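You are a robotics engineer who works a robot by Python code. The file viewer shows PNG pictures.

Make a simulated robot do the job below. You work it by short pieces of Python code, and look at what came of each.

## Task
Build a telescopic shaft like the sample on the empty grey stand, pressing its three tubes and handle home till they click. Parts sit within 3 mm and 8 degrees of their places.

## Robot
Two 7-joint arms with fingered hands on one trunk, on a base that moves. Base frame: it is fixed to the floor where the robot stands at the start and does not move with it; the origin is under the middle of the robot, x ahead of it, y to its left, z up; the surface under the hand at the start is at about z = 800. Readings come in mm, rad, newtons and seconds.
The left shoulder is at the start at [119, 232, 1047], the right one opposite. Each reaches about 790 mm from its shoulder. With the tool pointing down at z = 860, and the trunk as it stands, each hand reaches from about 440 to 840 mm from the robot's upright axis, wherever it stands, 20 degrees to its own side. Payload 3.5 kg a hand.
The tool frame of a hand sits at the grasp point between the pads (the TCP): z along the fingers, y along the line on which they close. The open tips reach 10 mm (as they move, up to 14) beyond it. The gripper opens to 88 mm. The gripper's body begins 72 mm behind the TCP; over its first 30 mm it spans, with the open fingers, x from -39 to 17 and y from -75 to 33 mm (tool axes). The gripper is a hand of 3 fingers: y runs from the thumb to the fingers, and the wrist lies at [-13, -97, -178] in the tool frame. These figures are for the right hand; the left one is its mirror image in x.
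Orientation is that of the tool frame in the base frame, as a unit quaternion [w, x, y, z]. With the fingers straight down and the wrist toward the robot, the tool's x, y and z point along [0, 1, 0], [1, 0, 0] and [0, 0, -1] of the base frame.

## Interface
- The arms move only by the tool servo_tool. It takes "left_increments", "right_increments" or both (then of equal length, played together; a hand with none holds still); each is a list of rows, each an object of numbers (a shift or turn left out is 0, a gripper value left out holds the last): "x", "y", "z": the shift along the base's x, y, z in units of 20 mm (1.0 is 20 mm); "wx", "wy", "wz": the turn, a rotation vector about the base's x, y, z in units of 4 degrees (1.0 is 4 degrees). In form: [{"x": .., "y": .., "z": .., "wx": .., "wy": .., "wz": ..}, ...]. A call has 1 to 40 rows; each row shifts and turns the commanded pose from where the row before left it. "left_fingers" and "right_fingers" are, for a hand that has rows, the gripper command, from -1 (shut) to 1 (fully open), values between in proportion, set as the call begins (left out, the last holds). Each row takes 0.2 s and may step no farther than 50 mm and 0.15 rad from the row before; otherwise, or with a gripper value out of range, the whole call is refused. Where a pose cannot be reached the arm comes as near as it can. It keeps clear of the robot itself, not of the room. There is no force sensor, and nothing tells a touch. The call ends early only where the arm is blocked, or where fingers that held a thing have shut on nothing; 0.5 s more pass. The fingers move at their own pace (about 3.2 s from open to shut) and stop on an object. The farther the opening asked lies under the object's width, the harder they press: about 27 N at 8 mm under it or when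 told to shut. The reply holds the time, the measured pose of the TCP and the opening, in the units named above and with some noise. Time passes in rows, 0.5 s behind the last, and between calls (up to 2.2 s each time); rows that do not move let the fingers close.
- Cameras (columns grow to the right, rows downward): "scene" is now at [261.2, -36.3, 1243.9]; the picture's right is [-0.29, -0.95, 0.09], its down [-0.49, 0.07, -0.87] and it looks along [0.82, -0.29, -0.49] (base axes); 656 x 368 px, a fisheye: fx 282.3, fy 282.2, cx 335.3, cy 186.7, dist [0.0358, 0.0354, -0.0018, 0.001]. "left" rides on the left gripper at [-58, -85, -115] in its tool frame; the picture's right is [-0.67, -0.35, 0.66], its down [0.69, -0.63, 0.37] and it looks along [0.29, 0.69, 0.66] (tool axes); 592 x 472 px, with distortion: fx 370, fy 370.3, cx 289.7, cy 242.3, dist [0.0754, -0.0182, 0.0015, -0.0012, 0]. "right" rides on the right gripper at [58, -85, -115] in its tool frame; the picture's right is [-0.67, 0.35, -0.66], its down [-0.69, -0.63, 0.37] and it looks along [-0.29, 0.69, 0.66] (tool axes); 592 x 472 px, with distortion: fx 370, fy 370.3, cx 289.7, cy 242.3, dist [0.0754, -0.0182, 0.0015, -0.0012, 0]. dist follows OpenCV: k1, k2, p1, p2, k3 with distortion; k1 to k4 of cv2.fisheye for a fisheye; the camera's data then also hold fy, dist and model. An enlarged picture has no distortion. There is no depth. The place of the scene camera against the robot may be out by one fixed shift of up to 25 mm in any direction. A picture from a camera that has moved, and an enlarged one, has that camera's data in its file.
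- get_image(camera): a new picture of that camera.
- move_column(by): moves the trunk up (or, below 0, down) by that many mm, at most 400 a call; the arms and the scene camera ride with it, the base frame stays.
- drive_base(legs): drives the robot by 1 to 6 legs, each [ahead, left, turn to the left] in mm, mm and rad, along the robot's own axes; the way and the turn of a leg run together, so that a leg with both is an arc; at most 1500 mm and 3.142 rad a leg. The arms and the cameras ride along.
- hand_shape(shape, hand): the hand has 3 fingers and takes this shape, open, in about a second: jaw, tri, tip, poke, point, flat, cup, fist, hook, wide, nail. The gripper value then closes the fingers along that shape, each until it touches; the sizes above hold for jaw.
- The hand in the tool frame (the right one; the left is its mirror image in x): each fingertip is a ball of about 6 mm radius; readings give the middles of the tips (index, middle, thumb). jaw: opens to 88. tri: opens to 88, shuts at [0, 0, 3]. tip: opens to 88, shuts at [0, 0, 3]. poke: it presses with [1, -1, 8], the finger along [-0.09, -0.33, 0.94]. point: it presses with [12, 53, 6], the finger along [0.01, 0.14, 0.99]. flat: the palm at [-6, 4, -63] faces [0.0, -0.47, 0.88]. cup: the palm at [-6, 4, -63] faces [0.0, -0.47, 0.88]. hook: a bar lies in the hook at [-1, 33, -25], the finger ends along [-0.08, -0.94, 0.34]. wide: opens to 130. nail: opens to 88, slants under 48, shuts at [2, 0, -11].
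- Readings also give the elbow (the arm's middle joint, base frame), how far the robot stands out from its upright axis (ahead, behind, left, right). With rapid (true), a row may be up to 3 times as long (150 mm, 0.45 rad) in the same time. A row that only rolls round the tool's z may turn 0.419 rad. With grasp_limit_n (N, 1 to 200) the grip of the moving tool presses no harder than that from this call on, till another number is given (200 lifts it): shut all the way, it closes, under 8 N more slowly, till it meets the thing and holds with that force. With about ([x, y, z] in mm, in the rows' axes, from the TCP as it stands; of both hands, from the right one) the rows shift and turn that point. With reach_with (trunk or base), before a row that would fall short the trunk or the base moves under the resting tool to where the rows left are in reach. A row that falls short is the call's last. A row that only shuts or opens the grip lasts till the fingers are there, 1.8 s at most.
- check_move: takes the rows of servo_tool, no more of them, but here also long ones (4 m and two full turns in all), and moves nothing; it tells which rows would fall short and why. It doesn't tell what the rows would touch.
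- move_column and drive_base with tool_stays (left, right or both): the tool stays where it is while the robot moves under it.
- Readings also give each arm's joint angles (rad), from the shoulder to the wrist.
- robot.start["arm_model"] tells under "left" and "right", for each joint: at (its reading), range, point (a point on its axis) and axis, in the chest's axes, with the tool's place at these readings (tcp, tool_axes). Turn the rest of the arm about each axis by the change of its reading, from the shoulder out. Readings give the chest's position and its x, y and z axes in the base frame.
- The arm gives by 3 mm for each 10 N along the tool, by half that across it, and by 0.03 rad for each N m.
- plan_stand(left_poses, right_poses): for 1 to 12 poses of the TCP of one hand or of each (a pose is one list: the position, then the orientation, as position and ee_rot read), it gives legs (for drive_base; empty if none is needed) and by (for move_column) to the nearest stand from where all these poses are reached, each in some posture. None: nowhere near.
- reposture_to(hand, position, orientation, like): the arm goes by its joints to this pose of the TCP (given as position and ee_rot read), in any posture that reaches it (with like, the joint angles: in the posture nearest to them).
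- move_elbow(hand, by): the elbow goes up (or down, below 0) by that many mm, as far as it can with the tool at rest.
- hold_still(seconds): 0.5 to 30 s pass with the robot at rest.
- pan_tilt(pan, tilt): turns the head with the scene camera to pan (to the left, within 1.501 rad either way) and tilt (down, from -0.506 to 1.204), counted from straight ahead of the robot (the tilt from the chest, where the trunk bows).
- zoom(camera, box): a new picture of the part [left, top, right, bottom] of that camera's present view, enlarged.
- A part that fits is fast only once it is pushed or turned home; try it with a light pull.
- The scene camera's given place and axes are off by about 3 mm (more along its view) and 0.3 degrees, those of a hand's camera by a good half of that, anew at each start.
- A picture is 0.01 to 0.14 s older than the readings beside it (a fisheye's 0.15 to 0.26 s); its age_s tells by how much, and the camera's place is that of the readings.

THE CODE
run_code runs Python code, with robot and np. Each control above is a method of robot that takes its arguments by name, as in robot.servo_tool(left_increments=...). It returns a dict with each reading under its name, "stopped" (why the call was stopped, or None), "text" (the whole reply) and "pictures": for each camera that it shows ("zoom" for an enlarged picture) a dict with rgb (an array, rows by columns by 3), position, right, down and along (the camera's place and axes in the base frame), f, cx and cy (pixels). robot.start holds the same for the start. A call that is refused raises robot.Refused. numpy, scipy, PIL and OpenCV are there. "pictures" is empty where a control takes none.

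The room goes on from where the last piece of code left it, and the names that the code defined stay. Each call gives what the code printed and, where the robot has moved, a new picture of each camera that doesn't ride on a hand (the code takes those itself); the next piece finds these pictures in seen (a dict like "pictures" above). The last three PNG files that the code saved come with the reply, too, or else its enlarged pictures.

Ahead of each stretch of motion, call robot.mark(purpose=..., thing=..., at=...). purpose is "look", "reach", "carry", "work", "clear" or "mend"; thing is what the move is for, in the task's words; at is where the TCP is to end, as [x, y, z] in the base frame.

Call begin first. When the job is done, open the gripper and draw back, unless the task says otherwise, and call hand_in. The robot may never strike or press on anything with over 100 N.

Request:
begin()

```text
The code runs in /workdir/runs/start0.
time_s: 0.0
left_position: [519.5, 55.3, 1076.0]
left_ee_rot: [-0.001, 0.707, 0.707, -0.001]
left_grip_width: 87.5
left_shape: jaw
left_fingertips: [[-5.4, 49.1, 2.4], [8.9, 50.6, 2.9], [-0.3, -49.4, 1.0]]
left_joint angles: [2.098, 0.916, -1.019, 1.847, 2.166, -2.218, 2.138]
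left_elbow: [378.3, 336.7, 1162.6]
right_position: [402.0, -390.9, 1133.7]
right_ee_rot: [-0.002, 0.707, 0.707, 0.0]
right_grip_width: 87.8
right_shape: jaw
right_fingertips: [[4.8, 49.0, 1.6], [-8.7, 50.0, 2.6], [0.0, -49.6, 1.3]]
right_joint angles: [1.066, 2.552, -0.429, 1.941, 2.728, -1.319, 0.571]
right_elbow: [27.9, -436.2, 1238.2]
trunk travel left (down, up): [-122.0, 332.0]
robot x, y, heading: [1.1, -3.8, 0.001]
stands out: [584.0, 238.0, 398.0, 507.0]
chest position: [59.7, -0.6, 1034.4]
chest axes: [[0.9572, 0.0003, -0.2893], [0.0, 1.0, 0.0009], [0.2893, -0.0009, 0.9572]]
head pan, tilt: [-0.304, 0.232]
at 0 s; pictures: scene
```

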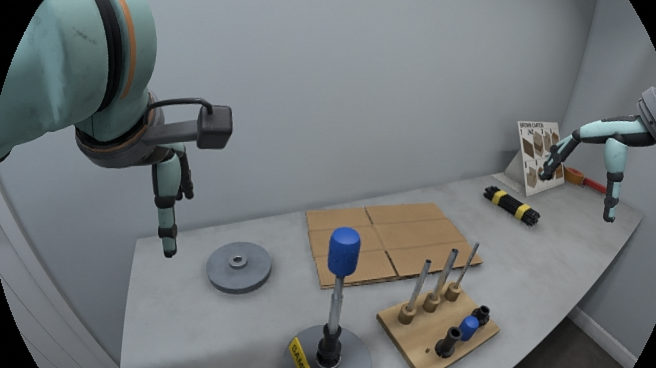

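```python
from PIL import Image
import cv2, json
print(robot.start.keys())
print(robot.start['arm_model'])
def save(p,n):
    Image.fromarray(np.asarray(p['rgb']).astype(np.uint8)).save(n)
def info(p): return {k:v for k,v in p.items() if k!='rgb'}
print(info(robot.start['pictures']['scene']))
r=robot.zoom(camera='scene',box=[270,210,520,368]); z=r['pictures']['zoom']; save(z,'z.png'); print(info(z), z['rgb'].shape)
r=robot.get_image(camera='left'); l=r['pictures']['left']; save(l,'l.png'); print(info(l))
r=robot.get_image(camera='right'); rr=r['pictures']['right']; save(rr,'r.png'); print(info(rr))
```

```text
dict_keys(['stopped', 'text', 'time_s', 'left_position', 'left_ee_rot', 'left_grip_width', 'left_shape', 'left_fingertips', 'left_joint angles', 'left_elbow', 'right_position', 'right_ee_rot', 'right_grip_width', 'right_shape', 'right_fingertips', 'right_joint angles', 'right_elbow', 'trunk travel left (down, up)', 'robot x, y, heading', 'stands out', 'chest position', 'chest axes', 'head pan, tilt', 'pictures', 'arm_model'])
{'left': {'at': [2.09858, 0.91577, -1.01997, 1.84621, 2.16578, -2.21831, 2.1382], 'range': [[-1.15192, 2.96706], [-0.40143, 2.56563], [-2.56563, 2.56563], [0.03491, 2.51327], [-2.86234, 2.86234], [-2.86234, 2.86234], [-3.00197, 3.00197]], 'point': [[36.2, 174.0, 0.3], [53.4, 232.5, 28.9], [116.9, 271.4, 80.0], [269.8, 337.1, 212.6], [287.2, 254.8, 258.8], [279.9, 69.1, 315.8], [324.4, 69.1, 283.4]], 'axis': [[0.0008, -0.9556, -0.2947], [-0.5065, -0.2544, 0.8239], [-0.7034, -0.4307, -0.5654], [0.6926, -0.2365, -0.6815], [0.0375, 0.9553, -0.2933], [-0.834, 0.4652, -0.2967], [-0.8086, 0.0008, 0.5883]], 'slides': [False, False, False, False, False, False, False], 'tcp': [424.4, 56.3, 174.0], 'tool_axes': [[0.0002, 1.0, -0.001], [0.9565, 0.0001, 0.2917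], [0.2917, -0.001, -0.9565]]}, 'right': {'at': [1.06587, 2.5515, -0.42953, 1.94133, 2.72795, -1.31947, 0.5702], 'range': [[-1.15192, 2.96706], [-0.40143, 2.56563], [-2.56563, 2.56563], [0.03491, 2.51327], [-2.86234, 2.86234], [-2.86234, 2.86234], [-3.00197, 3.00197]], 'point': [[36.1, -172.0, 0.6], [53.5, -236.4, 10.5], [3.6, -295.3, 57.4], [-92.1, -434.5, 186.8], [-19.7, -436.3, 249.7], [149.8, -401.4, 338.3], [194.3, -401.5, 305.9]], 'axis': [[-0.0013, -0.9551, 0.2964], [-0.4809, -0.2593, -0.8376], [-0.5528, -0.6519, 0.5191], [-0.4185, 0.7559, 0.5036], [0.8719, 0.1791, 0.4557], [0.6794, -0.7289, 0.0841], [0.8085, -0.0005, -0.5885]], 'slides': [False, False, False, False, False, False, False], 'tcp': [294.3, -388.9, 196.4], 'tool_axes': [[0.0001, 1.0, -0.0007], [0.9566, 0.0001, 0.2915], [0.2915, -0.0007, -0.9566]]}}
{'position': array([ 261.2,  -36.3, 1243.9]), 'right': array([-0.2861, -0.9544,  0.0856]), 'down': array([-0.4924,  0.0698, -0.8676]), 'along': array([ 0.822 , -0.2904, -0.4899]), 'f': 282.3, 'cx': 335.3, 'cy': 186.7, 'fy': 282.2, 'dist': array([ 0.0358,  0.0354, -0.0018,  0.001 ]), 'model': 'fisheye', 'age_s': 0.169}
{'position': array([ 261.2,  -36.3, 1243.9]), 'right': array([-0.2861, -0.9544,  0.0856]), 'down': array([-0.4924,  0.0698, -0.8676]), 'along': array([ 0.822 , -0.2904, -0.4899]), 'f': 584.7, 'cx': 156.1, 'cy': 58.0, 'age_s': 0.169} (656, 656, 3)
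{'position': array([ 435. ,   -3.8, 1191.1]), 'right': array([-0.3496, -0.6692, -0.6557]), 'down': array([-0.6294,  0.6862, -0.3647]), 'along': array([ 0.694 ,  0.2852, -0.6611]), 'f': 370.0, 'cx': 289.7, 'cy': 242.3, 'fy': 370.3, 'dist': array([ 0.0754, -0.0182,  0.0015, -0.0012,  0.    ]), 'model': 'radial', 'age_s': 0.045}
{'position': array([ 316.8, -333.2, 1248.7]), 'right': array([ 0.3494, -0.6714,  0.6536]), 'down': array([-0.6303, -0.6846, -0.3662]), 'along': array([ 0.6933, -0.284 , -0.6623]), 'f': 370.0, 'cx': 289.7, 'cy': 242.3, 'fy': 370.3, 'dist': array([ 0.0754, -0.0182,  0.0015, -0.0012,  0.    ]), 'model': 'radial', 'age_s': 0.026}
at 0 s; pictures: z.png, l.png, r.png
```

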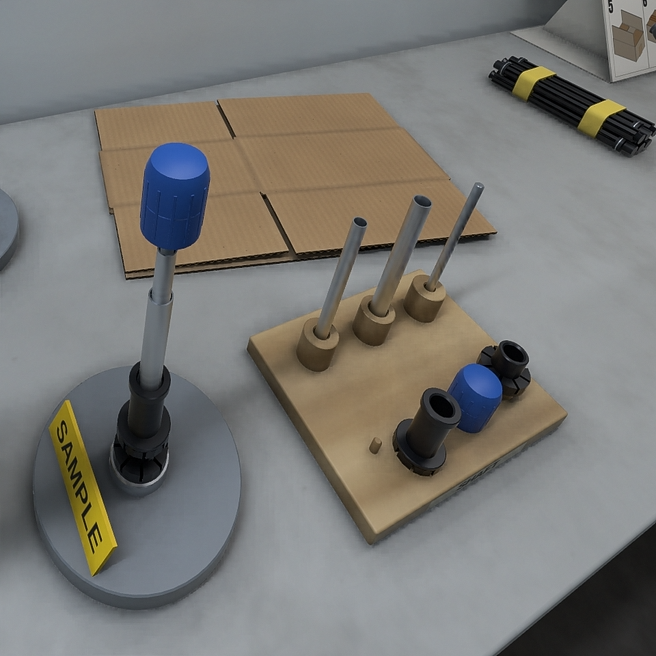

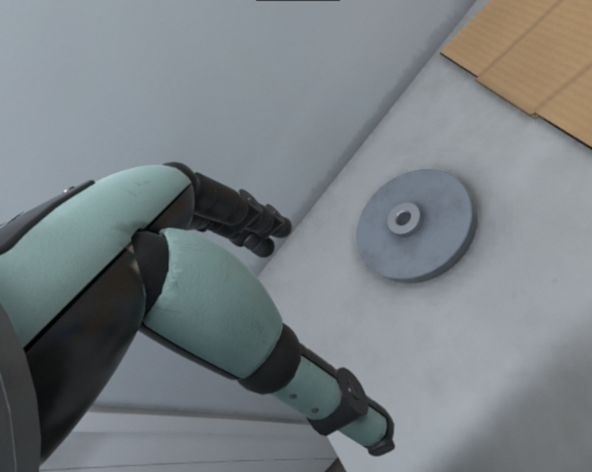

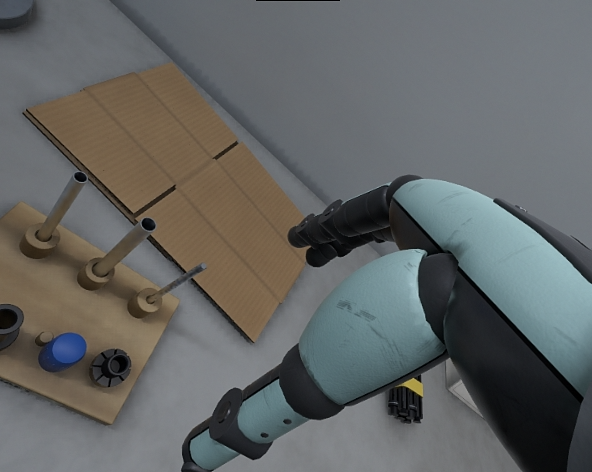

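```python
S0=robot.start['pictures']['scene']; L0=l; R0=rr
def zoom(cam,box,n=None):
    p=robot.zoom(camera=cam,box=[int(round(b)) for b in box])['pictures']['zoom']
    if n: save(p,n)
    return p
zA=zoom('scene',[290,290,368,368],'a.png')
zB=zoom('scene',[420,290,498,368],'b.png')
zC=zoom('right',[0,280,150,430],'c.png')
```

```text
at 0 s; pictures: a.png, b.png, c.png
```

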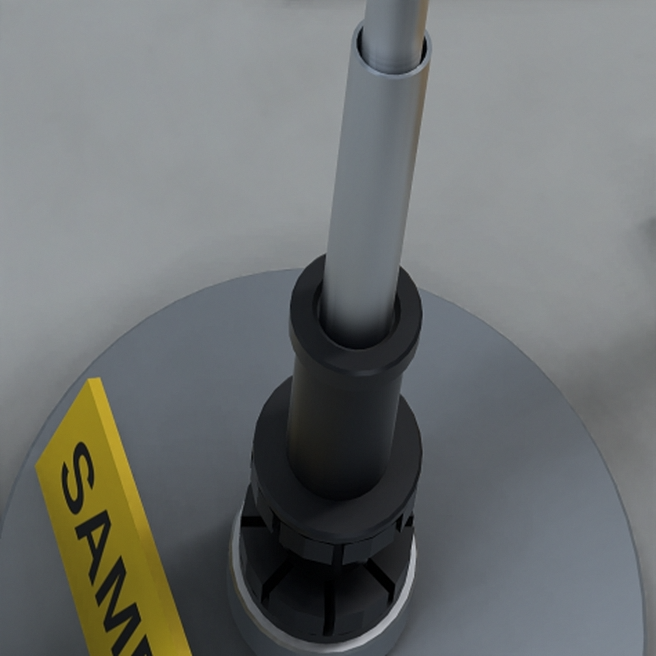

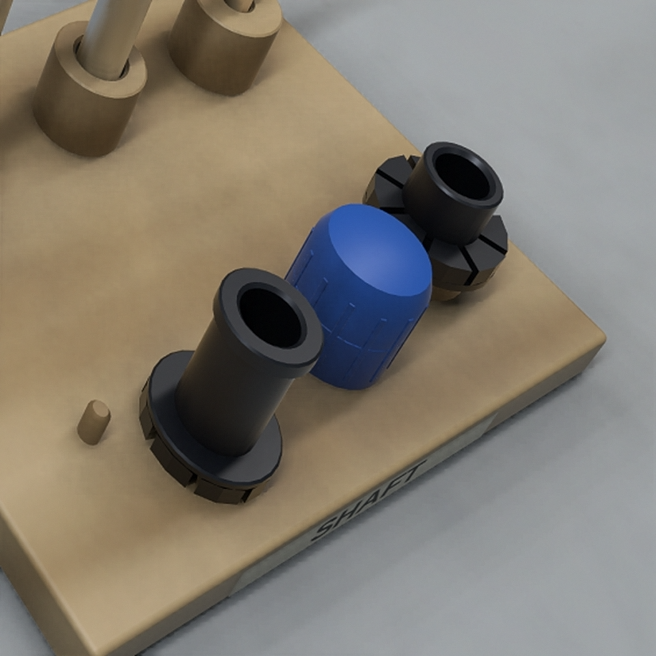

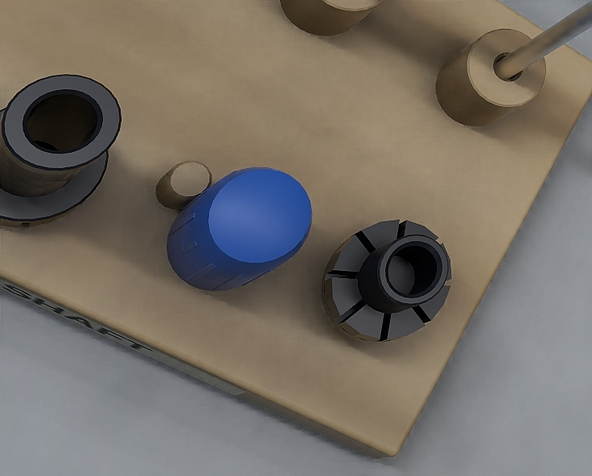

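```python
def ray(p,uv):
    uv=np.asarray(uv,float)
    K=np.array([[p['f'],0,p['cx']],[0,p.get('fy',p['f']),p['cy']],[0,0,1]])
    m=p.get('model')
    if m=='fisheye':
        n=cv2.fisheye.undistortPoints(uv.reshape(1,1,2),K,np.asarray(p['dist'],float)).ravel()
    elif m=='radial':
        n=cv2.undistortPoints(uv.reshape(1,1,2),K,np.asarray(p['dist'],float)).ravel()
    else:
        n=np.array([(uv[0]-p['cx'])/p['f'],(uv[1]-p['cy'])/p.get('fy',p['f'])])
    d=n[0]*np.asarray(p['right'])+n[1]*np.asarray(p['down'])+np.asarray(p['along'])
    return np.asarray(p['position'],float), d/np.linalg.norm(d)
def proj(p,X):
    X=np.atleast_2d(np.asarray(X,float))-p['position']
    c=X@np.array([p['right'],p['down'],p['along']]).T
    K=np.array([[p['f'],0,p['cx']],[0,p.get('fy',p['f']),p['cy']],[0,0,1]])
    m=p.get('model')
    if m=='fisheye':
        o=cv2.fisheye.projectPoints(c.reshape(-1,1,3),np.zeros(3),np.zeros(3),K,np.asarray(p['dist'],float))[0].reshape(-1,2)
    elif m=='radial':
        o=cv2.projectPoints(c,np.zeros(3),np.zeros(3),K,np.asarray(p['dist'],float))[0].reshape(-1,2)
    else:
        o=c[:,:2]/c[:,2:]*[K[0,0],K[1,1]]+K[:2,2]
    return o.squeeze()
def onz(p,uv,z):
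    o,d=ray(p,uv); return o+d*(z-o[2])/d[2]
def tri(*obs):
    A=np.zeros((3,3));b=np.zeros(3);rs=[ray(p,uv) for p,uv in obs]
    for o,d in rs:
        M=np.eye(3)-np.outer(d,d);A+=M;b+=M@o
    X=np.linalg.solve(A,b)
    return X.round(1),[round(float(np.linalg.norm(np.cross(X-o,d))),1) for o,d in rs]
np.set_printoptions(precision=3,suppress=True,linewidth=160)
Z0=z
for n,a,b in [('mid top',(360,221),(80,177)),('big top',(422,201),(149,224)),('thin top',(479,186),(204,266)),('notch top',(514,352),(116,366)),('handle top',(481,379),(70,347)),('corner',(568,412),(111,424))]:
    print(n,tri((Z0,a),(R0,b)))
print('stand',tri((S0,(238,260)),(L0,(404,217))))
robot.mark(purpose='look',thing='sample, parts and empty stand',at=[402,-391,1134])
r=robot.pan_tilt(pan=-0.25,tilt=0.62)
print(r['text'])
```

```text
mid top (array([ 492.6, -273.7,  968.5]), [1.5, 1.5])
big top (array([ 502.5, -332.9,  966.6]), [1.8, 1.8])
thin top (array([ 509.6, -392.1,  964.1]), [1.8, 1.8])
notch top (array([ 435.5, -404.7,  860.4]), [0.9, 0.9])
handle top (array([ 425. , -362.1,  861.4]), [0.3, 0.3])
corner (array([ 403.5, -443.7,  821.3]), [0.3, 0.3])
stand (array([744.6,  11.5, 779.5]), [0.9, 0.9])
time_s: 1.3
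left_position: [519.5, 55.2, 1075.9]
left_ee_rot: [-0.002, 0.707, 0.707, 0.0]
left_grip_width: 87.5
left_shape: jaw
left_fingertips: [[-5.4, 49.1, 2.4], [8.9, 50.6, 2.9], [-0.3, -49.4, 1.0]]
left_joint angles: [2.1, 0.915, -1.021, 1.845, 2.168, -2.218, 2.138]
left_elbow: [378.3, 336.7, 1162.6]
right_position: [402.1, -391.0, 1133.3]
right_ee_rot: [-0.002, 0.707, 0.707, 0.0]
right_grip_width: 87.8
right_shape: jaw
right_fingertips: [[4.8, 49.0, 1.6], [-8.7, 50.0, 2.6], [0.0, -49.6, 1.3]]
right_joint angles: [1.066, 2.55, -0.431, 1.941, 2.728, -1.319, 0.571]
right_elbow: [27.9, -436.2, 1238.2]
trunk travel left (down, up): [-122.0, 332.0]
robot x, y, heading: [1.1, -3.8, 0.001]
stands out: [584.0, 238.0, 398.0, 507.0]
chest position: [59.7, -0.6, 1034.4]
chest axes: [[0.9572, 0.0003, -0.2893], [0.0, 1.0, 0.0009], [0.2893, -0.0009, 0.9572]]
head pan, tilt: [-0.25, 0.618]
at 1 s; pictures: scene
```

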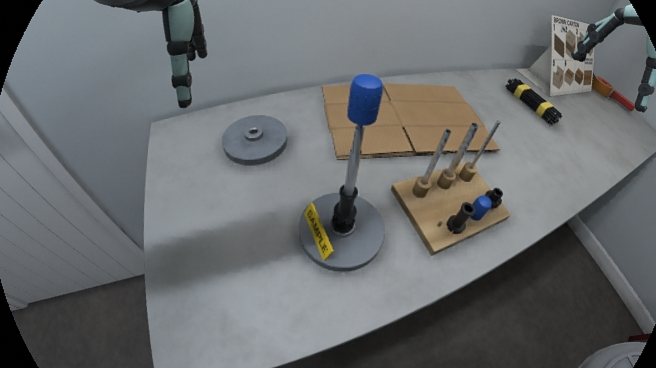

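```python
S1=seen['scene']; print(info(S1))
sA=zoom('scene',[300,170,390,260],'a.png')
sB=zoom('scene',[305,65,415,175],'b.png')
sC=zoom('scene',[218,100,292,174],'c.png')
print(info(sA))
```

```text
{'position': array([ 241.3,  -27.8, 1203.8]), 'right': array([-0.236, -0.969,  0.07 ]), 'down': array([-0.773,  0.144, -0.617]), 'along': array([ 0.588, -0.2  , -0.783]), 'f': 282.3, 'cx': 335.3, 'cy': 186.7, 'fy': 282.2, 'dist': array([ 0.036,  0.035, -0.002,  0.001]), 'model': 'fisheye', 'age_s': 0.159}
{'position': array([ 241.3,  -27.8, 1203.8]), 'right': array([-0.236, -0.969,  0.07 ]), 'down': array([-0.773,  0.144, -0.617]), 'along': array([ 0.588, -0.2  , -0.783]), 'f': 1997.7, 'cx': 256.0, 'cy': 119.9, 'age_s': 0.159}
at 1 s; pictures: a.png, b.png, c.png
```

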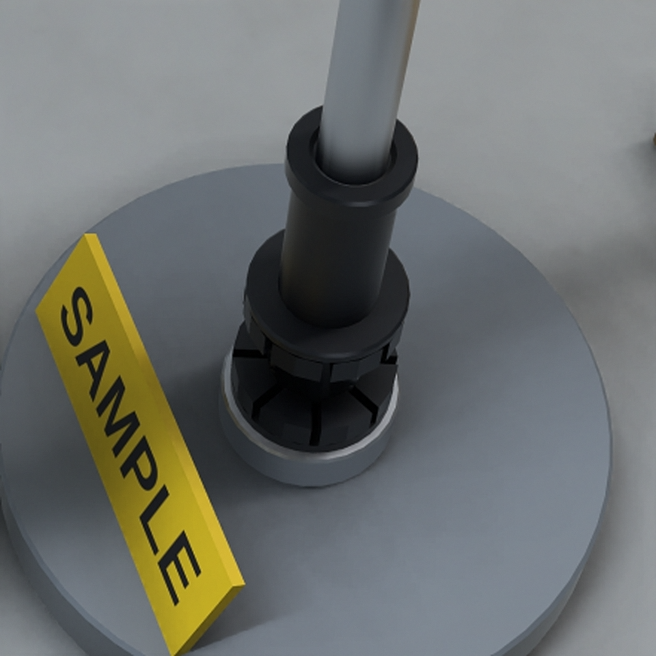

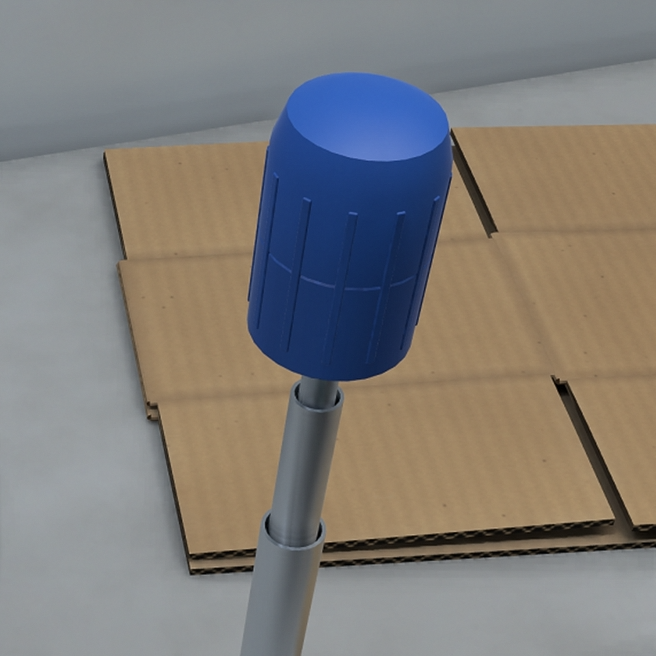

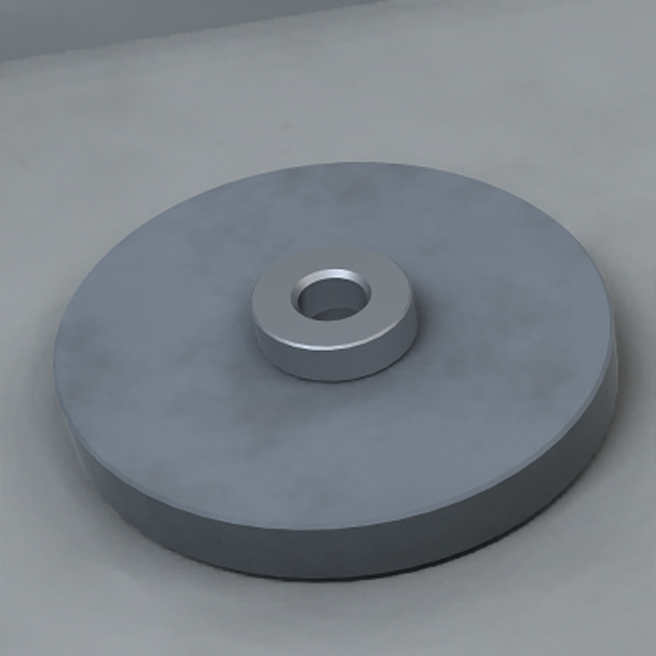

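```python
sD=zoom('scene',[405,110,505,210],'a.png')
sE=zoom('scene',[432,175,512,255],'b.png')
lA=zoom('left',[345,155,485,295],'c.png')
```

```text
at 1 s; pictures: a.png, b.png, c.png
```

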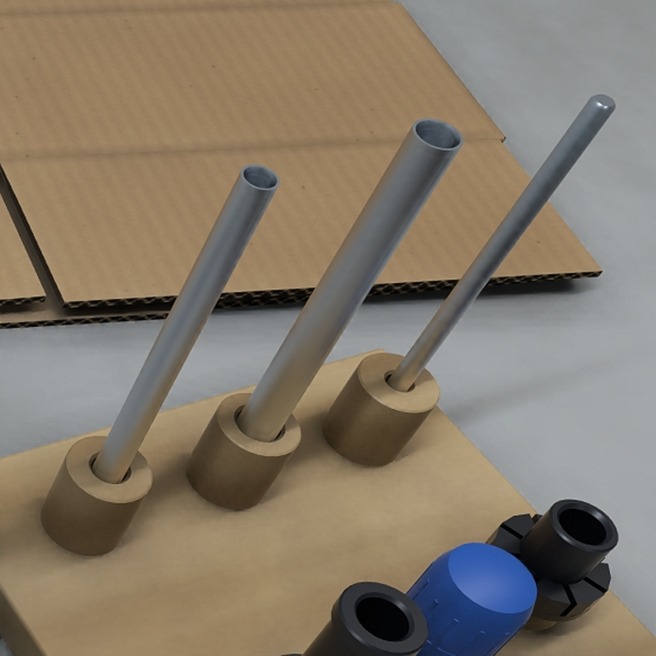

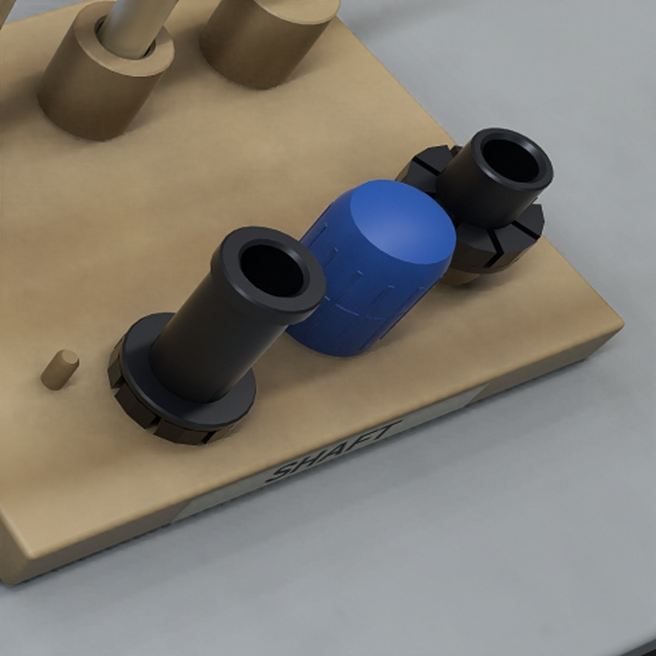

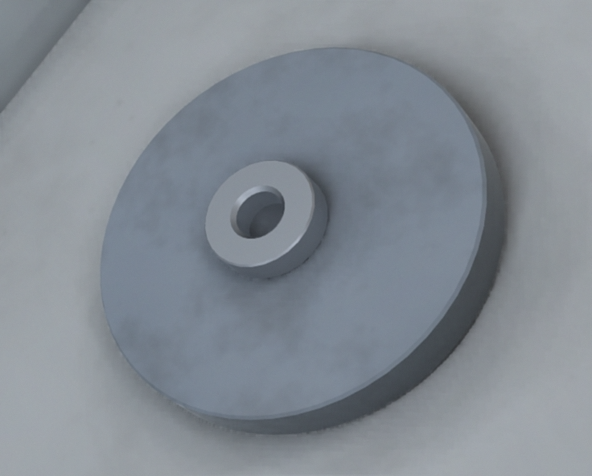

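```python
rA=zoom('right',[10,160,220,328],'a.png')
rB=zoom('right',[0,0,190,152],'b.png')
lB=zoom('left',[420,0,592,140],'c.png')
```

```text
at 1 s; pictures: a.png, b.png, c.png
```

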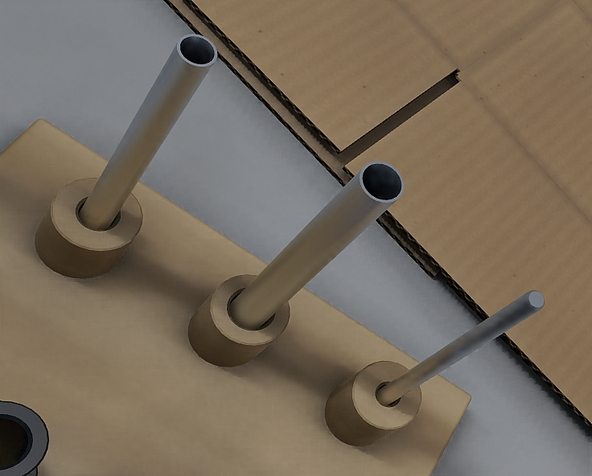

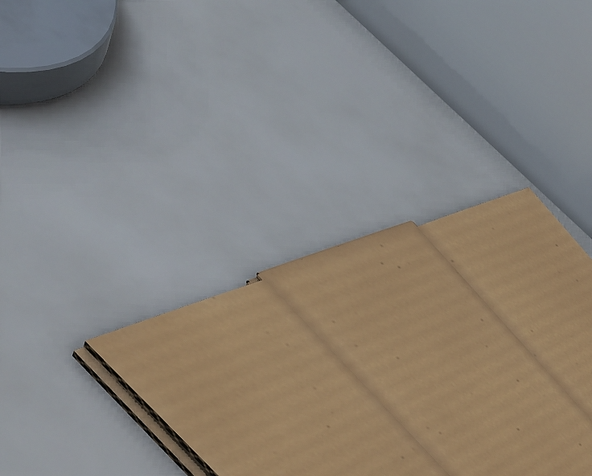

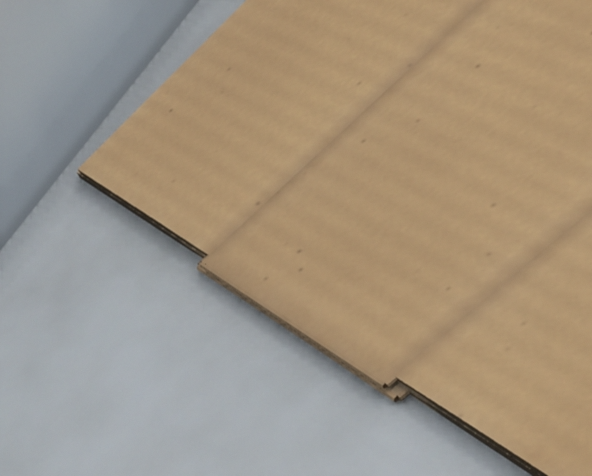

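```python
sF=zoom('scene',[140,15,240,115],'a.png')
sG=zoom('scene',[546,10,656,120],'b.png')
sH=zoom('scene',[310,30,510,230],'c.png')
```

```text
at 1 s; pictures: a.png, b.png, c.png
```

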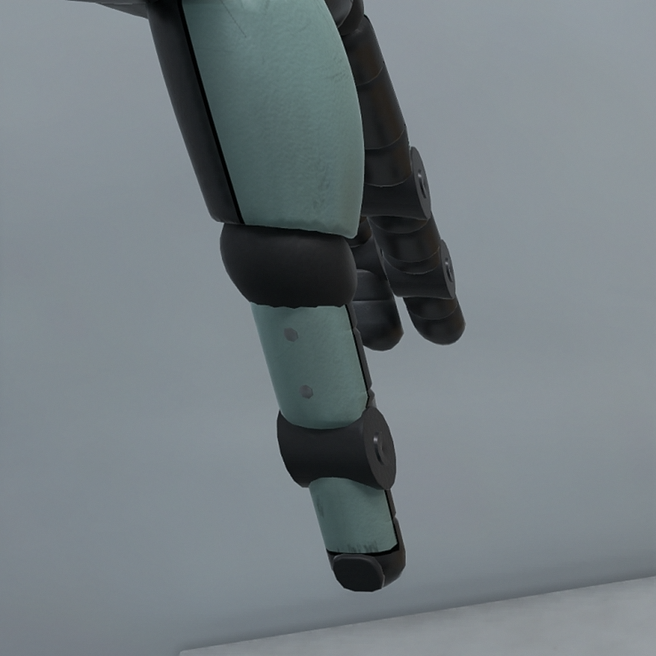

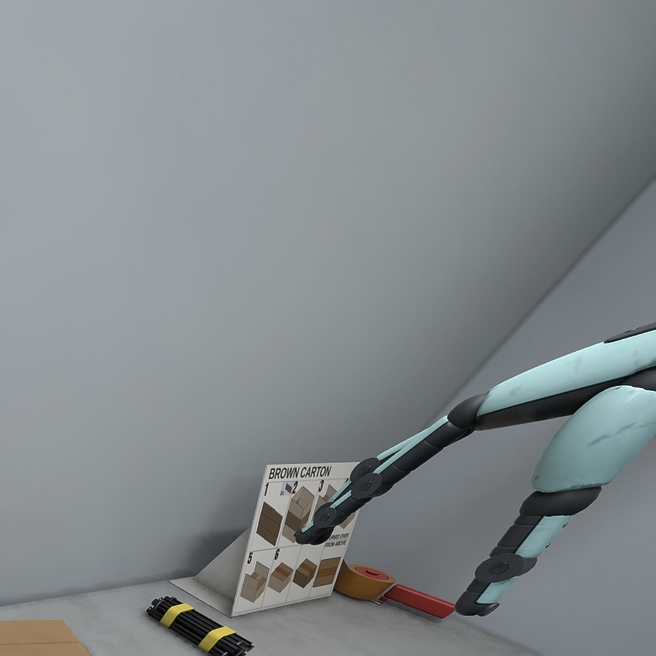

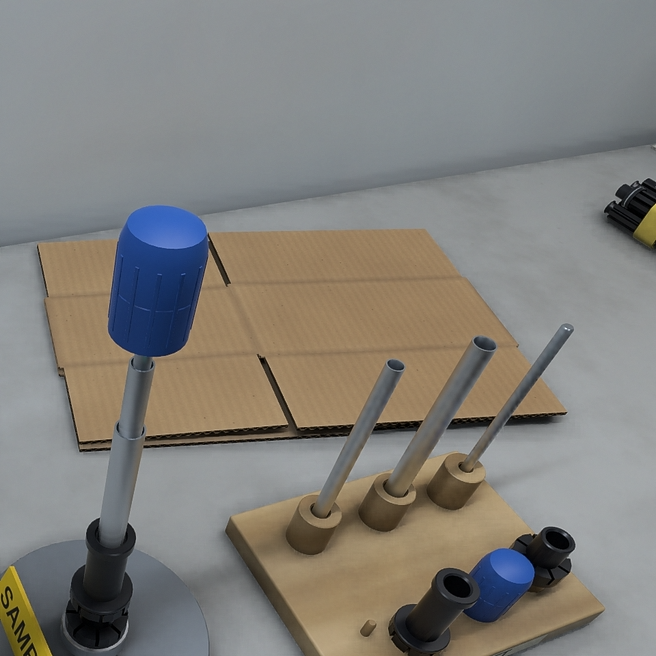

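```python
from scipy.spatial.transform import Rotation as Rot
from scipy.optimize import least_squares
def q2R(q): return Rot.from_quat([q[1],q[2],q[3],q[0]]).as_matrix()
def R2q(R):
    q=Rot.from_matrix(R).as_quat(); return [q[3],q[0],q[1],q[2]]
st=r
def tips(st,h): return np.array(st[h+'_position'])+np.array(st[h+'_fingertips'])@q2R(st[h+'_ee_rot']).T
OBS={
'c1':[('l',lB,(79,171)),('r',rB,(529,187)),('s',sB,(106,149))],
'c2':[('l',lB,(201,263)),('r',rB,(413,221)),('s',sB,(119,261))],
'c3':[('l',lB,(385,385)),('r',rB,(257,273)),('s',sB,(147,403))],
'c4':[('r',rB,(85,342)),('s',sB,(188,553))],
'slot':[('r',rA,(457,71)),('s',sB,(555,376))],
'mid':[('r',rA,(197,50)),('s',sD,(260,179))],
'big':[('r',rA,(381,181)),('s',sD,(438,135))],
'thin':[('r',rA,(536,299)),('s',sD,(603,102))],
'mids':[('r',rA,(97,214)),('s',sD,(108,469))],
'bigs':[('r',rA,(251,309)),('s',sD,(260,424))],
'thins':[('r',rA,(387,395)),('s',sD,(398,383))],
'hub':[('r',zC,(414,270)),('s',sE,(513,159)),('s',zB,(464,175))],
'handle':[('r',zC,(260,215)),('s',sE,(402,222)),('s',zB,(379,250))],
'runner':[('r',zC,(62,122)),('s',sE,(273,267)),('s',zB,(272,315))],
'bc':[('r',zC,(396,456)),('s',sE,(625,324)),('s',zB,(607,340))],
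'stand':[('l',lA,(258,212)),('s',sC,(331,294))],
}
tl=tips(st,'left'); tr=tips(st,'right')
KN=[('s',sF,(440,320),tl[0]),('s',sF,(378,327),tl[1]),('s',sF,(368,558),tl[2]),('s',sG,(474,603),tr[2])]
for c,p,uv,X in KN: print(uv,proj(p,X))
def corr(p,c,P):
    q=dict(p); B=np.array([p['right'],p['down'],p['along']]).T
    i={'s':0,'l':6,'r':12}[c]
    q['position']=p['position']+B@P[i:i+3]+(P[18:21] if c=='s' else 0)
    B2=B@Rot.from_rotvec(np.radians(P[i+3:i+6])).as_matrix()
    q['right'],q['down'],q['along']=B2.T
    return q
names=list(OBS)
X0=np.array([tri(*[(p,uv) for c,p,uv in OBS[n]])[0] for n in names])
sig=np.array([3,3,4,.3,.3,.3]+[1.6,1.6,2,.17,.17,.17]*2+[15]*3)
def res(v):
    P=v[:21];X=v[21:].reshape(-1,3);o=list(P/sig)
    for n,x in zip(names,X):
        for c,p,uv in OBS[n]: o+=list((proj(corr(p,c,P),x)-uv)/1.5)
    for c,p,uv,x in KN: o+=list((proj(corr(p,c,P),x)-uv)/8)
    return np.array(o)
s=least_squares(res,np.r_[np.zeros(21),X0.ravel()])
P=s.x[:21]; print(P,s.cost)
XX=dict(zip(names,s.x[21:].reshape(-1,3)))
for n in names: print(n,XX[n].round(1),[ (proj(corr(p,c,P),XX[n])-uv).round(1) for c,p,uv in OBS[n]])
for c,p,uv,X in KN: print(uv,proj(corr(p,c,P),X))
```

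```text
(440, 320) [389.581 273.143]
(378, 327) [324.327 274.191]
(368, 558) [299.822 496.576]
(474, 603) [481.3   586.198]
[-0.108 -0.654 -3.392 -0.182 -0.062  0.101 -1.148  2.018 -0.431 -0.037 -0.097  0.078  1.221 -1.311  1.377  0.019  0.112  0.045  3.618  6.294  8.278] 7.5012463156229146
c1 [ 891.8 -171.6  803.6] [array([-0.1, -1.3]), array([-0.5,  0.5]), array([-1.2,  0.7])]
c2 [ 807.1 -160.2  802.5] [array([-0.2,  0.2]), array([-0.3,  0.4]), array([ 0.3, -0.5])]
c3 [ 711.7 -150.8  803.3] [array([0.3, 0.9]), array([ 0.4, -0.1]), array([ 0.2, -0.8])]
c4 [ 625.4 -146.5  804.3] [array([ 0.4, -0.7]), array([0.3, 0.7])]
slot [ 691.4 -319.6  811.3] [array([ 0.4, -0.6]), array([0.2, 0.5])]
mid [ 498.6 -273.6  967. ] [array([-0.2,  0.4]), array([-0.2, -0.4])]
big [ 506.8 -332.8  967.5] [array([ 0.1, -0.2]), array([0.1, 0.2])]
thin [ 513.3 -391.8  966.7] [array([ 0.2, -0.4]), array([0.2, 0.4])]
mids [ 498.8 -273.1  845.7] [array([-0. ,  0.1]), array([-0. , -0.1])]
bigs [ 506.8 -332.7  846.8] [array([-0.3,  0.6]), array([-0.3, -0.5])]
thins [ 515.4 -392.1  845.9] [array([ 0.1, -0.2]), array([0.1, 0.1])]
hub [ 441.6 -407.7  856.9] [array([ 0.2, -0.3]), array([-0.1, -0.3]), array([0.2, 0.6])]
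handle [ 428.2 -363.   859.3] [array([-0.1,  0.3]), array([-0.2, -0.6]), array([0.1, 0.3])]
runner [ 414.9 -309.8  873.7] [array([ 0.2, -0.5]), array([0.7, 0.3]), array([-0.5,  0.2])]
bc [ 407.4 -447.   816. ] [array([-0.2,  0.3]), array([-0.3,  0.5]), array([ 0.2, -0.9])]
stand [707.   14.9 828.4] [array([-0.5,  0.6]), array([ 0.5, -0.1])]
(440, 320) [437.444 323.056]
(378, 327) [374.491 324.524]
(368, 558) [364.846 552.407]
(474, 603) [468.618 604.456]
at 1 s; pictures: none, as the robot has not moved
```

```python
def C(p,c): return corr(p,c,P)
def circ(p,pts,z):
    W=np.array([onz(p,u,z)[:2] for u in pts])
    A=np.c_[2*W,np.ones(len(W))];b=(W**2).sum(1)
    s=np.linalg.lstsq(A,b,rcond=None)[0]
    R=np.sqrt(s[2]+s[0]**2+s[1]**2)
    return s[:2].round(1),round(2*R,1)
def front_z(p,uv,c,rad):
    # height at which ray meets the vertical cylinder
    o,d=ray(p,uv); oc=o[:2]-np.asarray(c)[:2]; a=d[:2]@d[:2]; b=oc@d[:2]; cc=oc@oc-rad*rad
    D=b*b-a*cc
    t=(-b-np.sqrt(max(D,0)))/a
    return round(o[2]+t*d[2],1)
def axdist(p,uv,c):
    o,d=ray(p,uv); n=np.array([-d[1],d[0]]);n/=np.linalg.norm(n)
    return round(float((np.asarray(c)[:2]-o[:2])@n),1)
p=C(sC,'s'); c=XX['stand']
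print('boss',circ(p,[(251,303),(412,290),(330,246),(325,349)],828.4))
print('hole chamf',circ(p,[(291,297),(371,292),(331,269),(331,321)],828.4))
print('hole',axdist(p,(298,300),c),axdist(p,(366,295),c))
print('boss bottom',front_z(p,(335,381),c,18))
for z in (810,814,816,818): print('disc',z,circ(p,[(54,370),(611,320),(350,161),(320,529),(150,490),(520,205)],z), circ(C(lA,'l'),[(100,270),(486,190),(340,47),(255,417)],z))
print('disc bottom',front_z(p,(330,578),c,60))
p=C(sA,'s')
for z in (814,816): print('sample disc',z,circ(p,[(285,163),(610,440),(0,400),(480,225),(130,205),(525,630)],z))
print('sample boss',circ(p,[(222,380),(398,390),(310,459),(250,438),(370,440)],828.4))
p=C(sD,'s')
print('mid',circ(p,[(241,177),(279,181),(258,166),(262,192)],967))
print('big',circ(p,[(413,132),(463,138),(435,119),(441,151)],967.5))
print('thin',axdist(p,(586,106),XX['thin']),axdist(p,(611,116),XX['thin']))
p=C(sE,'s')
print('hub outer',circ(p,[(472,150),(553,171),(505,128),(520,191)],857),'inner',circ(p,[(482,153),(544,167),(507,136),(520,183)],857))
print('hub flange',axdist(p,(545,228),XX['hub']), axdist(p,(400,178),XX['hub']))
print('hub neck bottom',front_z(p,(460,222),XX['hub'],10))
print('runner outer',circ(p,[(219,255),(326,283),(262,226),(285,309)],873.7),'inner',circ(p,[(238,262),(309,273),(266,239),(280,295)],873.7))
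c=XX['runner']
print('runner body',axdist(p,(180,315),c),axdist(p,(260,355),c),'flange',axdist(p,(122,345),c),axdist(p,(255,398),c))
print('handle top',circ(p,[(349,205),(456,238),(390,180),(415,265)],859.3),axdist(p,(305,240),XX['handle']),axdist(p,(410,305),XX['handle']))
```

```text
boss (array([706.2,  14.8]), np.float64(39.9))
hole chamf (array([706.8,  15. ]), np.float64(20.0))
hole -8.4 8.4
boss bottom 815.1
disc 810 (array([713.8,  16.1]), np.float64(141.9)) (array([712.1,  15. ]), np.float64(142.6))
disc 814 (array([709.2,  15.7]), np.float64(140.5)) (array([709.2,  14.8]), np.float64(141.1))
disc 816 (array([706.8,  15.5]), np.float64(139.8)) (array([707.8,  14.7]), np.float64(140.4))
disc 818 (array([704.5,  15.4]), np.float64(139.1)) (array([706.3,  14.6]), np.float64(139.6))
disc bottom 786.6
sample disc 814 (array([ 458.5, -113.6]), np.float64(140.2))
sample disc 816 (array([ 457.4, -113.1]), np.float64(139.5))
sample boss (array([ 457.7, -112.9]), np.float64(39.6))
mid (array([ 498.6, -273.6]), np.float64(10.3))
big (array([ 507. , -332.8]), np.float64(13.9))
thin -3.2 3.7
hub outer (array([ 441.6, -407.4]), np.float64(21.0)) inner (array([ 441.5, -407.5]), np.float64(15.9))
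hub flange 16.9 -17.3
hub neck bottom 838.0
runner outer (array([ 415.2, -309.5]), np.float64(24.2)) inner (array([ 415.1, -309.7]), np.float64(16.4))
runner body -9.5 10.4 flange -15.9 16.1
handle top (array([ 428.1, -363. ]), np.float64(26.4)) -14.3 14.6
at 1 s; pictures: none, as the robot has not moved
```

```python
cs=np.array([457.5,-113.0])
def ax_z(p,uv,c):
    o,d=ray(p,uv); t=((np.asarray(c)[:2]-o[:2])@d[:2])/(d[:2]@d[:2]); return round(o[2]+t*d[2],1),axdist(p,uv,c)
p=C(sA,'s')
print('runner top',ax_z(p,(352,153),cs), front_z(p,(350,203),cs,12.1))
for z in (905,910,912,915): print(z,circ(p,[(286,148),(418,158),(350,203),(310,112),(400,122)],z))
print('runner flange top',front_z(p,(325,358),cs,16))
print('runner bottom',front_z(p,(327,386),cs,16))
print('hub flange top',front_z(p,(314,443),cs,17))
p=C(sB,'s')
print('big top',ax_z(p,(295,531),cs),front_z(p,(294,551),cs,7), axdist(p,(265,529),cs),axdist(p,(325,534),cs))
print('mid top',ax_z(p,(317,396),cs),front_z(p,(316,411),cs,5.2), axdist(p,(292,393),cs),axdist(p,(343,398),cs))
print('handle bottom',front_z(p,(325,380),cs,14.5),axdist(p,(247,325),cs),axdist(p,(411,345),cs))
print('handle top',ax_z(p,(368,116),cs),front_z(p,(365,160),cs,13.2))
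for z in (1080,1085,1090,1095): print(z,circ(p,[(287,108),(449,125),(365,160),(355,73)],z))
print(tri((C(sB,'s'),(368,115)),(C(Z0,'s'),(178,160))))
print(tri((C(sB,'s'),(295,531)),(C(zA,'s'),(393,45))))
print(tri((C(sA,'s'),(352,153)),(C(zA,'s'),(356,311))))
p=C(zA,'s'); print('big top',ax_z(p,(393,45),cs),'runner top',ax_z(p,(356,311),cs))
p=C(sE,'s');c=XX['runner']
print('runner flange top',front_z(p,(185,428),c,16),'bottom',front_z(p,(180,443),c,16),'collar bottom',front_z(p,(270,322),c,12))
print('handle bottom',front_z(p,(340,355),XX['handle'],14.5))
print('hub flange top',front_z(p,(487,264),XX['hub'],17),'bottom',front_z(p,(483,276),XX['hub'],17))
zoom('scene',[474,180,514,220],'a.png'); zoom('right',[80,340,145,392],'b.png');  zoom('scene',[320,195,366,241],'c.png')
```

```text
runner top (np.float64(913.4), 0.3) 913.8
905 (array([ 463.6, -116. ]), np.float64(25.4))
910 (array([ 460.1, -114.5]), np.float64(25.0))
912 (array([ 458.7, -113.9]), np.float64(24.8))
915 (array([ 456.5, -113. ]), np.float64(24.6))
runner flange top 864.7
runner bottom 853.5
hub flange top 830.9
big top (np.float64(988.1), 1.0) 989.1 -5.2 7.3
mid top (np.float64(1024.2), 0.6) 1024.8 -4.2 5.6
handle bottom 1039.8 -14.3 15.8
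handle top (np.float64(1082.0), 0.8) 1082.2
1080 (array([ 460.5, -115.2]), np.float64(26.4))
1085 (array([ 452.5, -111.7]), np.float64(25.5))
1090 (array([ 444.5, -108.2]), np.float64(24.5))
1095 (array([ 436.4, -104.7]), np.float64(23.5))
(array([ 455.5, -112.6, 1083.4]), [0.3, 0.3])
(array([ 458.4, -114.3,  986.8]), [0.1, 0.1])
(array([ 454.3, -112. ,  917.7]), [0.0, 0.0])
big top (np.float64(988.4), 0.7) runner top (np.float64(912.4), 0.4)
runner flange top 823.2 bottom 816.0 collar bottom 868.3
handle bottom 817.9
hub flange top 832.5 bottom 826.5
at 1 s; pictures: a.png, b.png, c.png
```

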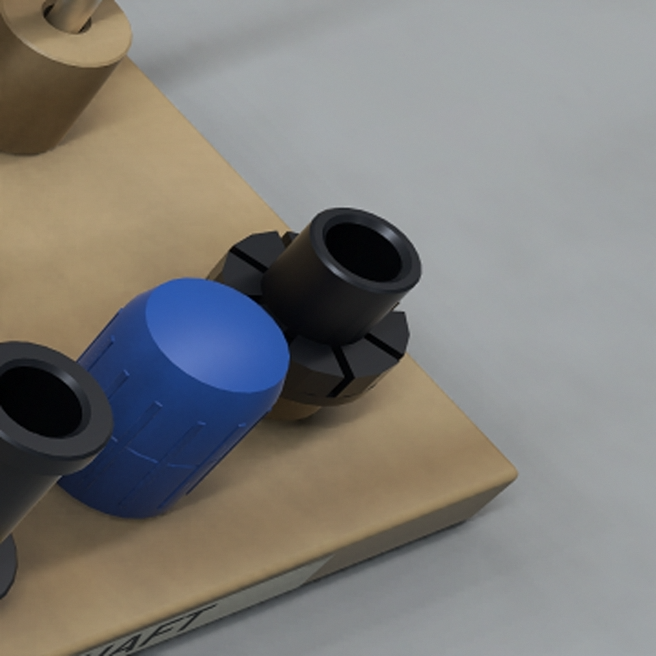

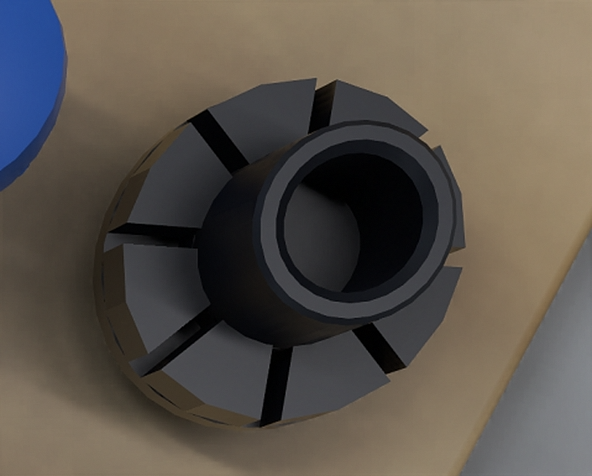

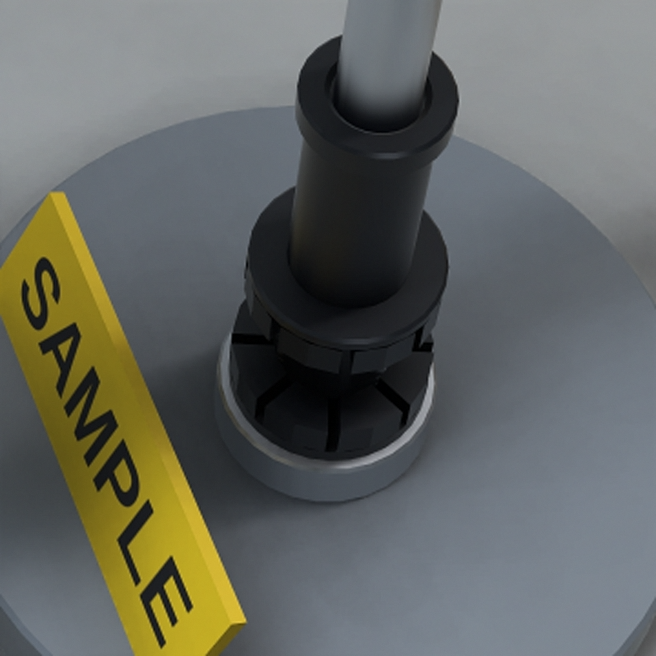

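```python
p=C(S1,'s')
for n,uv in [('far left',(151,123)),('left',(145,200)),('left',(153,365)),('front',(270,366)),('front',(420,314)),('front',(560,228)),('front',(650,152)),('back',(300,88)),('back',(500,68))]:
    print(n,onz(p,uv,797).round())
print('floor thing',onz(p,(620,350),0),onz(p,(620,350),300))
print('door floor',onz(p,(20,305),0),onz(p,(140,276),0),'right wall',onz(p,(570,228),0),onz(p,(630,315),0))
def rows_for(p0,R0,p1,R1,n):
    d=(np.asarray(p1,float)-p0)/n/20; w=Rot.from_matrix(R1@R0.T).as_rotvec()/n/np.radians(4)
    return [dict(x=float(d[0]),y=float(d[1]),z=float(d[2]),wx=float(w[0]),wy=float(w[1]),wz=float(w[2])) for i in range(n)]
RD=np.array([[0,1,0],[1,0,0],[0,0,-1.]])
def Rz(d): return Rot.from_euler('z',d,degrees=True).as_matrix()
def Ry(d): return Rot.from_euler('y',d,degrees=True).as_matrix()
def Rx(d): return Rot.from_euler('x',d,degrees=True).as_matrix()
pr=np.array(st['right_position']);Rr=q2R(st['right_ee_rot'])
c=robot.check_move(right_increments=rows_for(pr,Rr,[707,15,1180],Rz(25)@RD,10))
print(c)
print(robot.plan_stand(right_poses=[[707,15,1185]+R2q(Rz(25)@RD),[707,15,850]+R2q(Rz(25)@RD),[441,-408,848]+R2q(RD),[415,-310,860]+R2q(RD),[513,-392,955]+R2q(RD)]))
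print(robot.plan_stand(left_poses=[[707,15,1185]+R2q(RD),[707,15,850]+R2q(RD),[441,-408,848]+R2q(RD),[415,-310,860]+R2q(RD),[513,-392,955]+R2q(RD)]))
zoom('scene',[480,200,656,368],'a.png')
```

```text
far left [842. 286. 797.]
left [592. 248. 797.]
left [290. 206. 797.]
front [271.  35. 797.]
front [ 293. -195.  797.]
front [ 352. -585.  797.]
front [  492. -1426.   797.]
back [ 903. -113.  797.]
back [1018. -919.  797.]
floor thing [ -242.714 -1595.853     0.   ] [ -122.685 -1206.997   300.   ]
door floor [ 691.261 1490.832    0.   ] [795.693 723.959   0.   ] right wall [  533.981 -1754.994     0.   ] [ -126.816 -1838.152     0.   ]
{'stopped': None, 'text': 'right hand would fall short: row 10 (row 10: the arm is stretched; short by 42.0 mm and 0.035 rad; no clear posture reaches the last pose from here; it does with the base 100.0 mm ahead and 0.0 to the left; it does with the tool turned by [0.227, -0.471, 0.0] rad about the base axes; with reach_with the robot looks for a place from which the rows are in reach)\nright fingertips at the last pose, as now bent (base frame): [[748.0, 41.0, 1182.0], [755.0, 29.0, 1181.0], [661.0, -5.0, 1182.0]]', 'right hand would fall short': 'row 10 (row 10: the arm is stretched; short by 42.0 mm and 0.035 rad; no clear posture reaches the last pose from here; it does with the base 100.0 mm ahead and 0.0 to the left; it does with the tool turned by [0.227, -0.471, 0.0] rad about the base axes; with reach_with the robot looks for a place from which the rows are in reach)', 'right fingertips at the last pose, as now bent (base frame)': [[748.0, 41.0, 1182.0], [755.0, 29.0, 1181.0], [661.0, -5.0, 1182.0]], 'pictures': {}}
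{'stopped': None, 'text': 'legs: [[75.0, 75.0, 0.0], [0.0, 0.0, 0.262]]\nby: 100.0', 'legs': [[75.0, 75.0, 0.0], [0.0, 0.0, 0.262]], 'by': 100.0, 'pictures': {}}
{'stopped': None, 'text': 'legs: [[75.0, -225.0, 0.0], [0.0, 0.0, -0.262]]\nby: 0.0', 'legs': [[75.0, -225.0, 0.0], [0.0, 0.0, -0.262]], 'by': 0.0, 'pictures': {}}
at 1 s; pictures: scene, a.png
```

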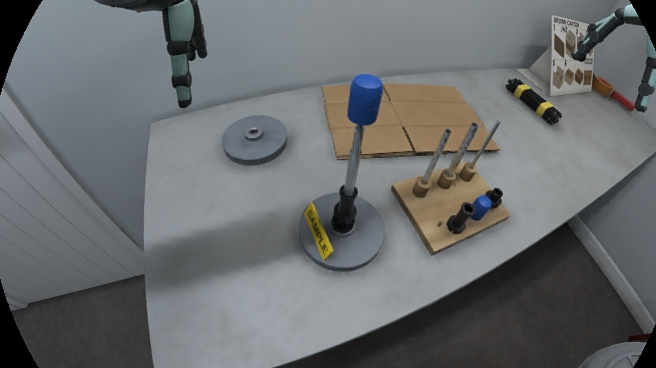

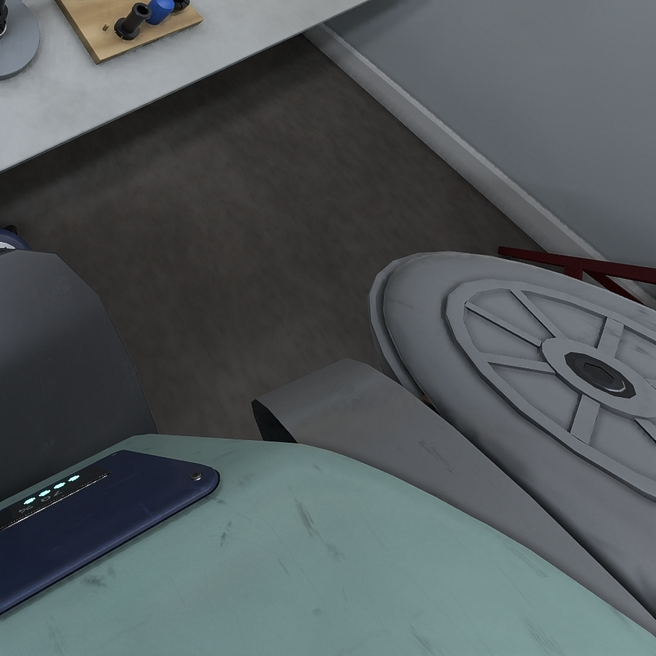

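```python
zz=zoom('scene',[120,300,550,368],'a.png'); print(info(zz))
AM=robot.start['arm_model']
def fk(h,q,chest):
    m=AM[h]; R=np.eye(3); t=np.zeros(3); pts=[];axs=[]
    for i in range(7):
        pnt=np.array(m['point'][i]); ax=np.array(m['axis'][i]); ax=ax/np.linalg.norm(ax)
        pts.append(R@pnt+t); axs.append(R@ax)
        Ri=cv2.Rodrigues(ax*(q[i]-m['at'][i]))[0]
        t=t+R@(pnt-Ri@pnt); R=R@Ri
    cp,cR=chest
    T=R@np.array(m['tcp'])+t; RT=R@np.array(m['tool_axes']).T
    return cR@T+cp, cR@RT, np.array(pts)@cR.T+cp, np.array(axs)@cR.T
def chest_of(st): return np.array(st['chest position']),np.array(st['chest axes']).T
for h in('left','right'):
    o=fk(h,st[h+'_joint angles'],chest_of(st)); print(o[0],'\n',o[1],'\n',o[2],'\n',o[3])
    print(np.linalg.norm(np.diff(o[2],axis=0),axis=1))
```

```text
{'position': array([ 241.3,  -27.8, 1203.8]), 'right': array([-0.236, -0.969,  0.07 ]), 'down': array([-0.773,  0.144, -0.617]), 'along': array([ 0.588, -0.2  , -0.783]), 'f': 312.8, 'cx': 328.5, 'cy': 123.6, 'age_s': 0.159}
[ 515.961   55.296 1078.274] 
 [[ 0.     1.     0.001]
 [ 1.    -0.     0.   ]
 [-0.     0.001 -1.   ]] 
 [[  94.437  173.411 1024.371]
 [ 119.168  231.883 1046.85 ]
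 [ 194.742  270.669 1077.518]
 [ 379.45   336.075 1160.461]
 [ 409.475  253.732 1199.559]
 [ 419.002   67.961 1256.   ]
 [ 452.143   67.989 1212.052]] 
 [[-0.084 -0.955 -0.283]
 [-0.248 -0.255  0.935]
 [-0.837 -0.429 -0.339]
 [ 0.466 -0.235 -0.853]
 [-0.049  0.956 -0.29 ]
 [-0.884  0.466 -0.041]
 [-0.602  0.     0.798]]
[ 67.349  90.312 212.779  95.971 194.39   55.044]
[ 398.469 -389.725 1136.449] 
 [[ 0.001  1.     0.002]
 [ 1.    -0.001  0.003]
 [ 0.003  0.002 -1.   ]] 
 [[  94.429 -172.59  1024.376]
 [ 113.95  -236.993 1028.762]
 [  79.83  -296.048 1087.984]
 [  25.856 -435.642 1239.246]
 [ 113.392 -437.556 1278.419]
 [ 301.309 -402.77  1314.098]
 [ 334.503 -402.743 1270.19 ]] 
 [[ 0.085 -0.955  0.283]
 [-0.703 -0.259 -0.663]
 [-0.378 -0.654  0.656]
 [-0.254  0.754  0.605]
 [ 0.967  0.179  0.183]
 [ 0.674 -0.729 -0.119]
 [ 0.603  0.002 -0.798]]
[ 67.439  90.327 212.791  95.92  194.411  55.044]
at 1 s; pictures: a.png
```

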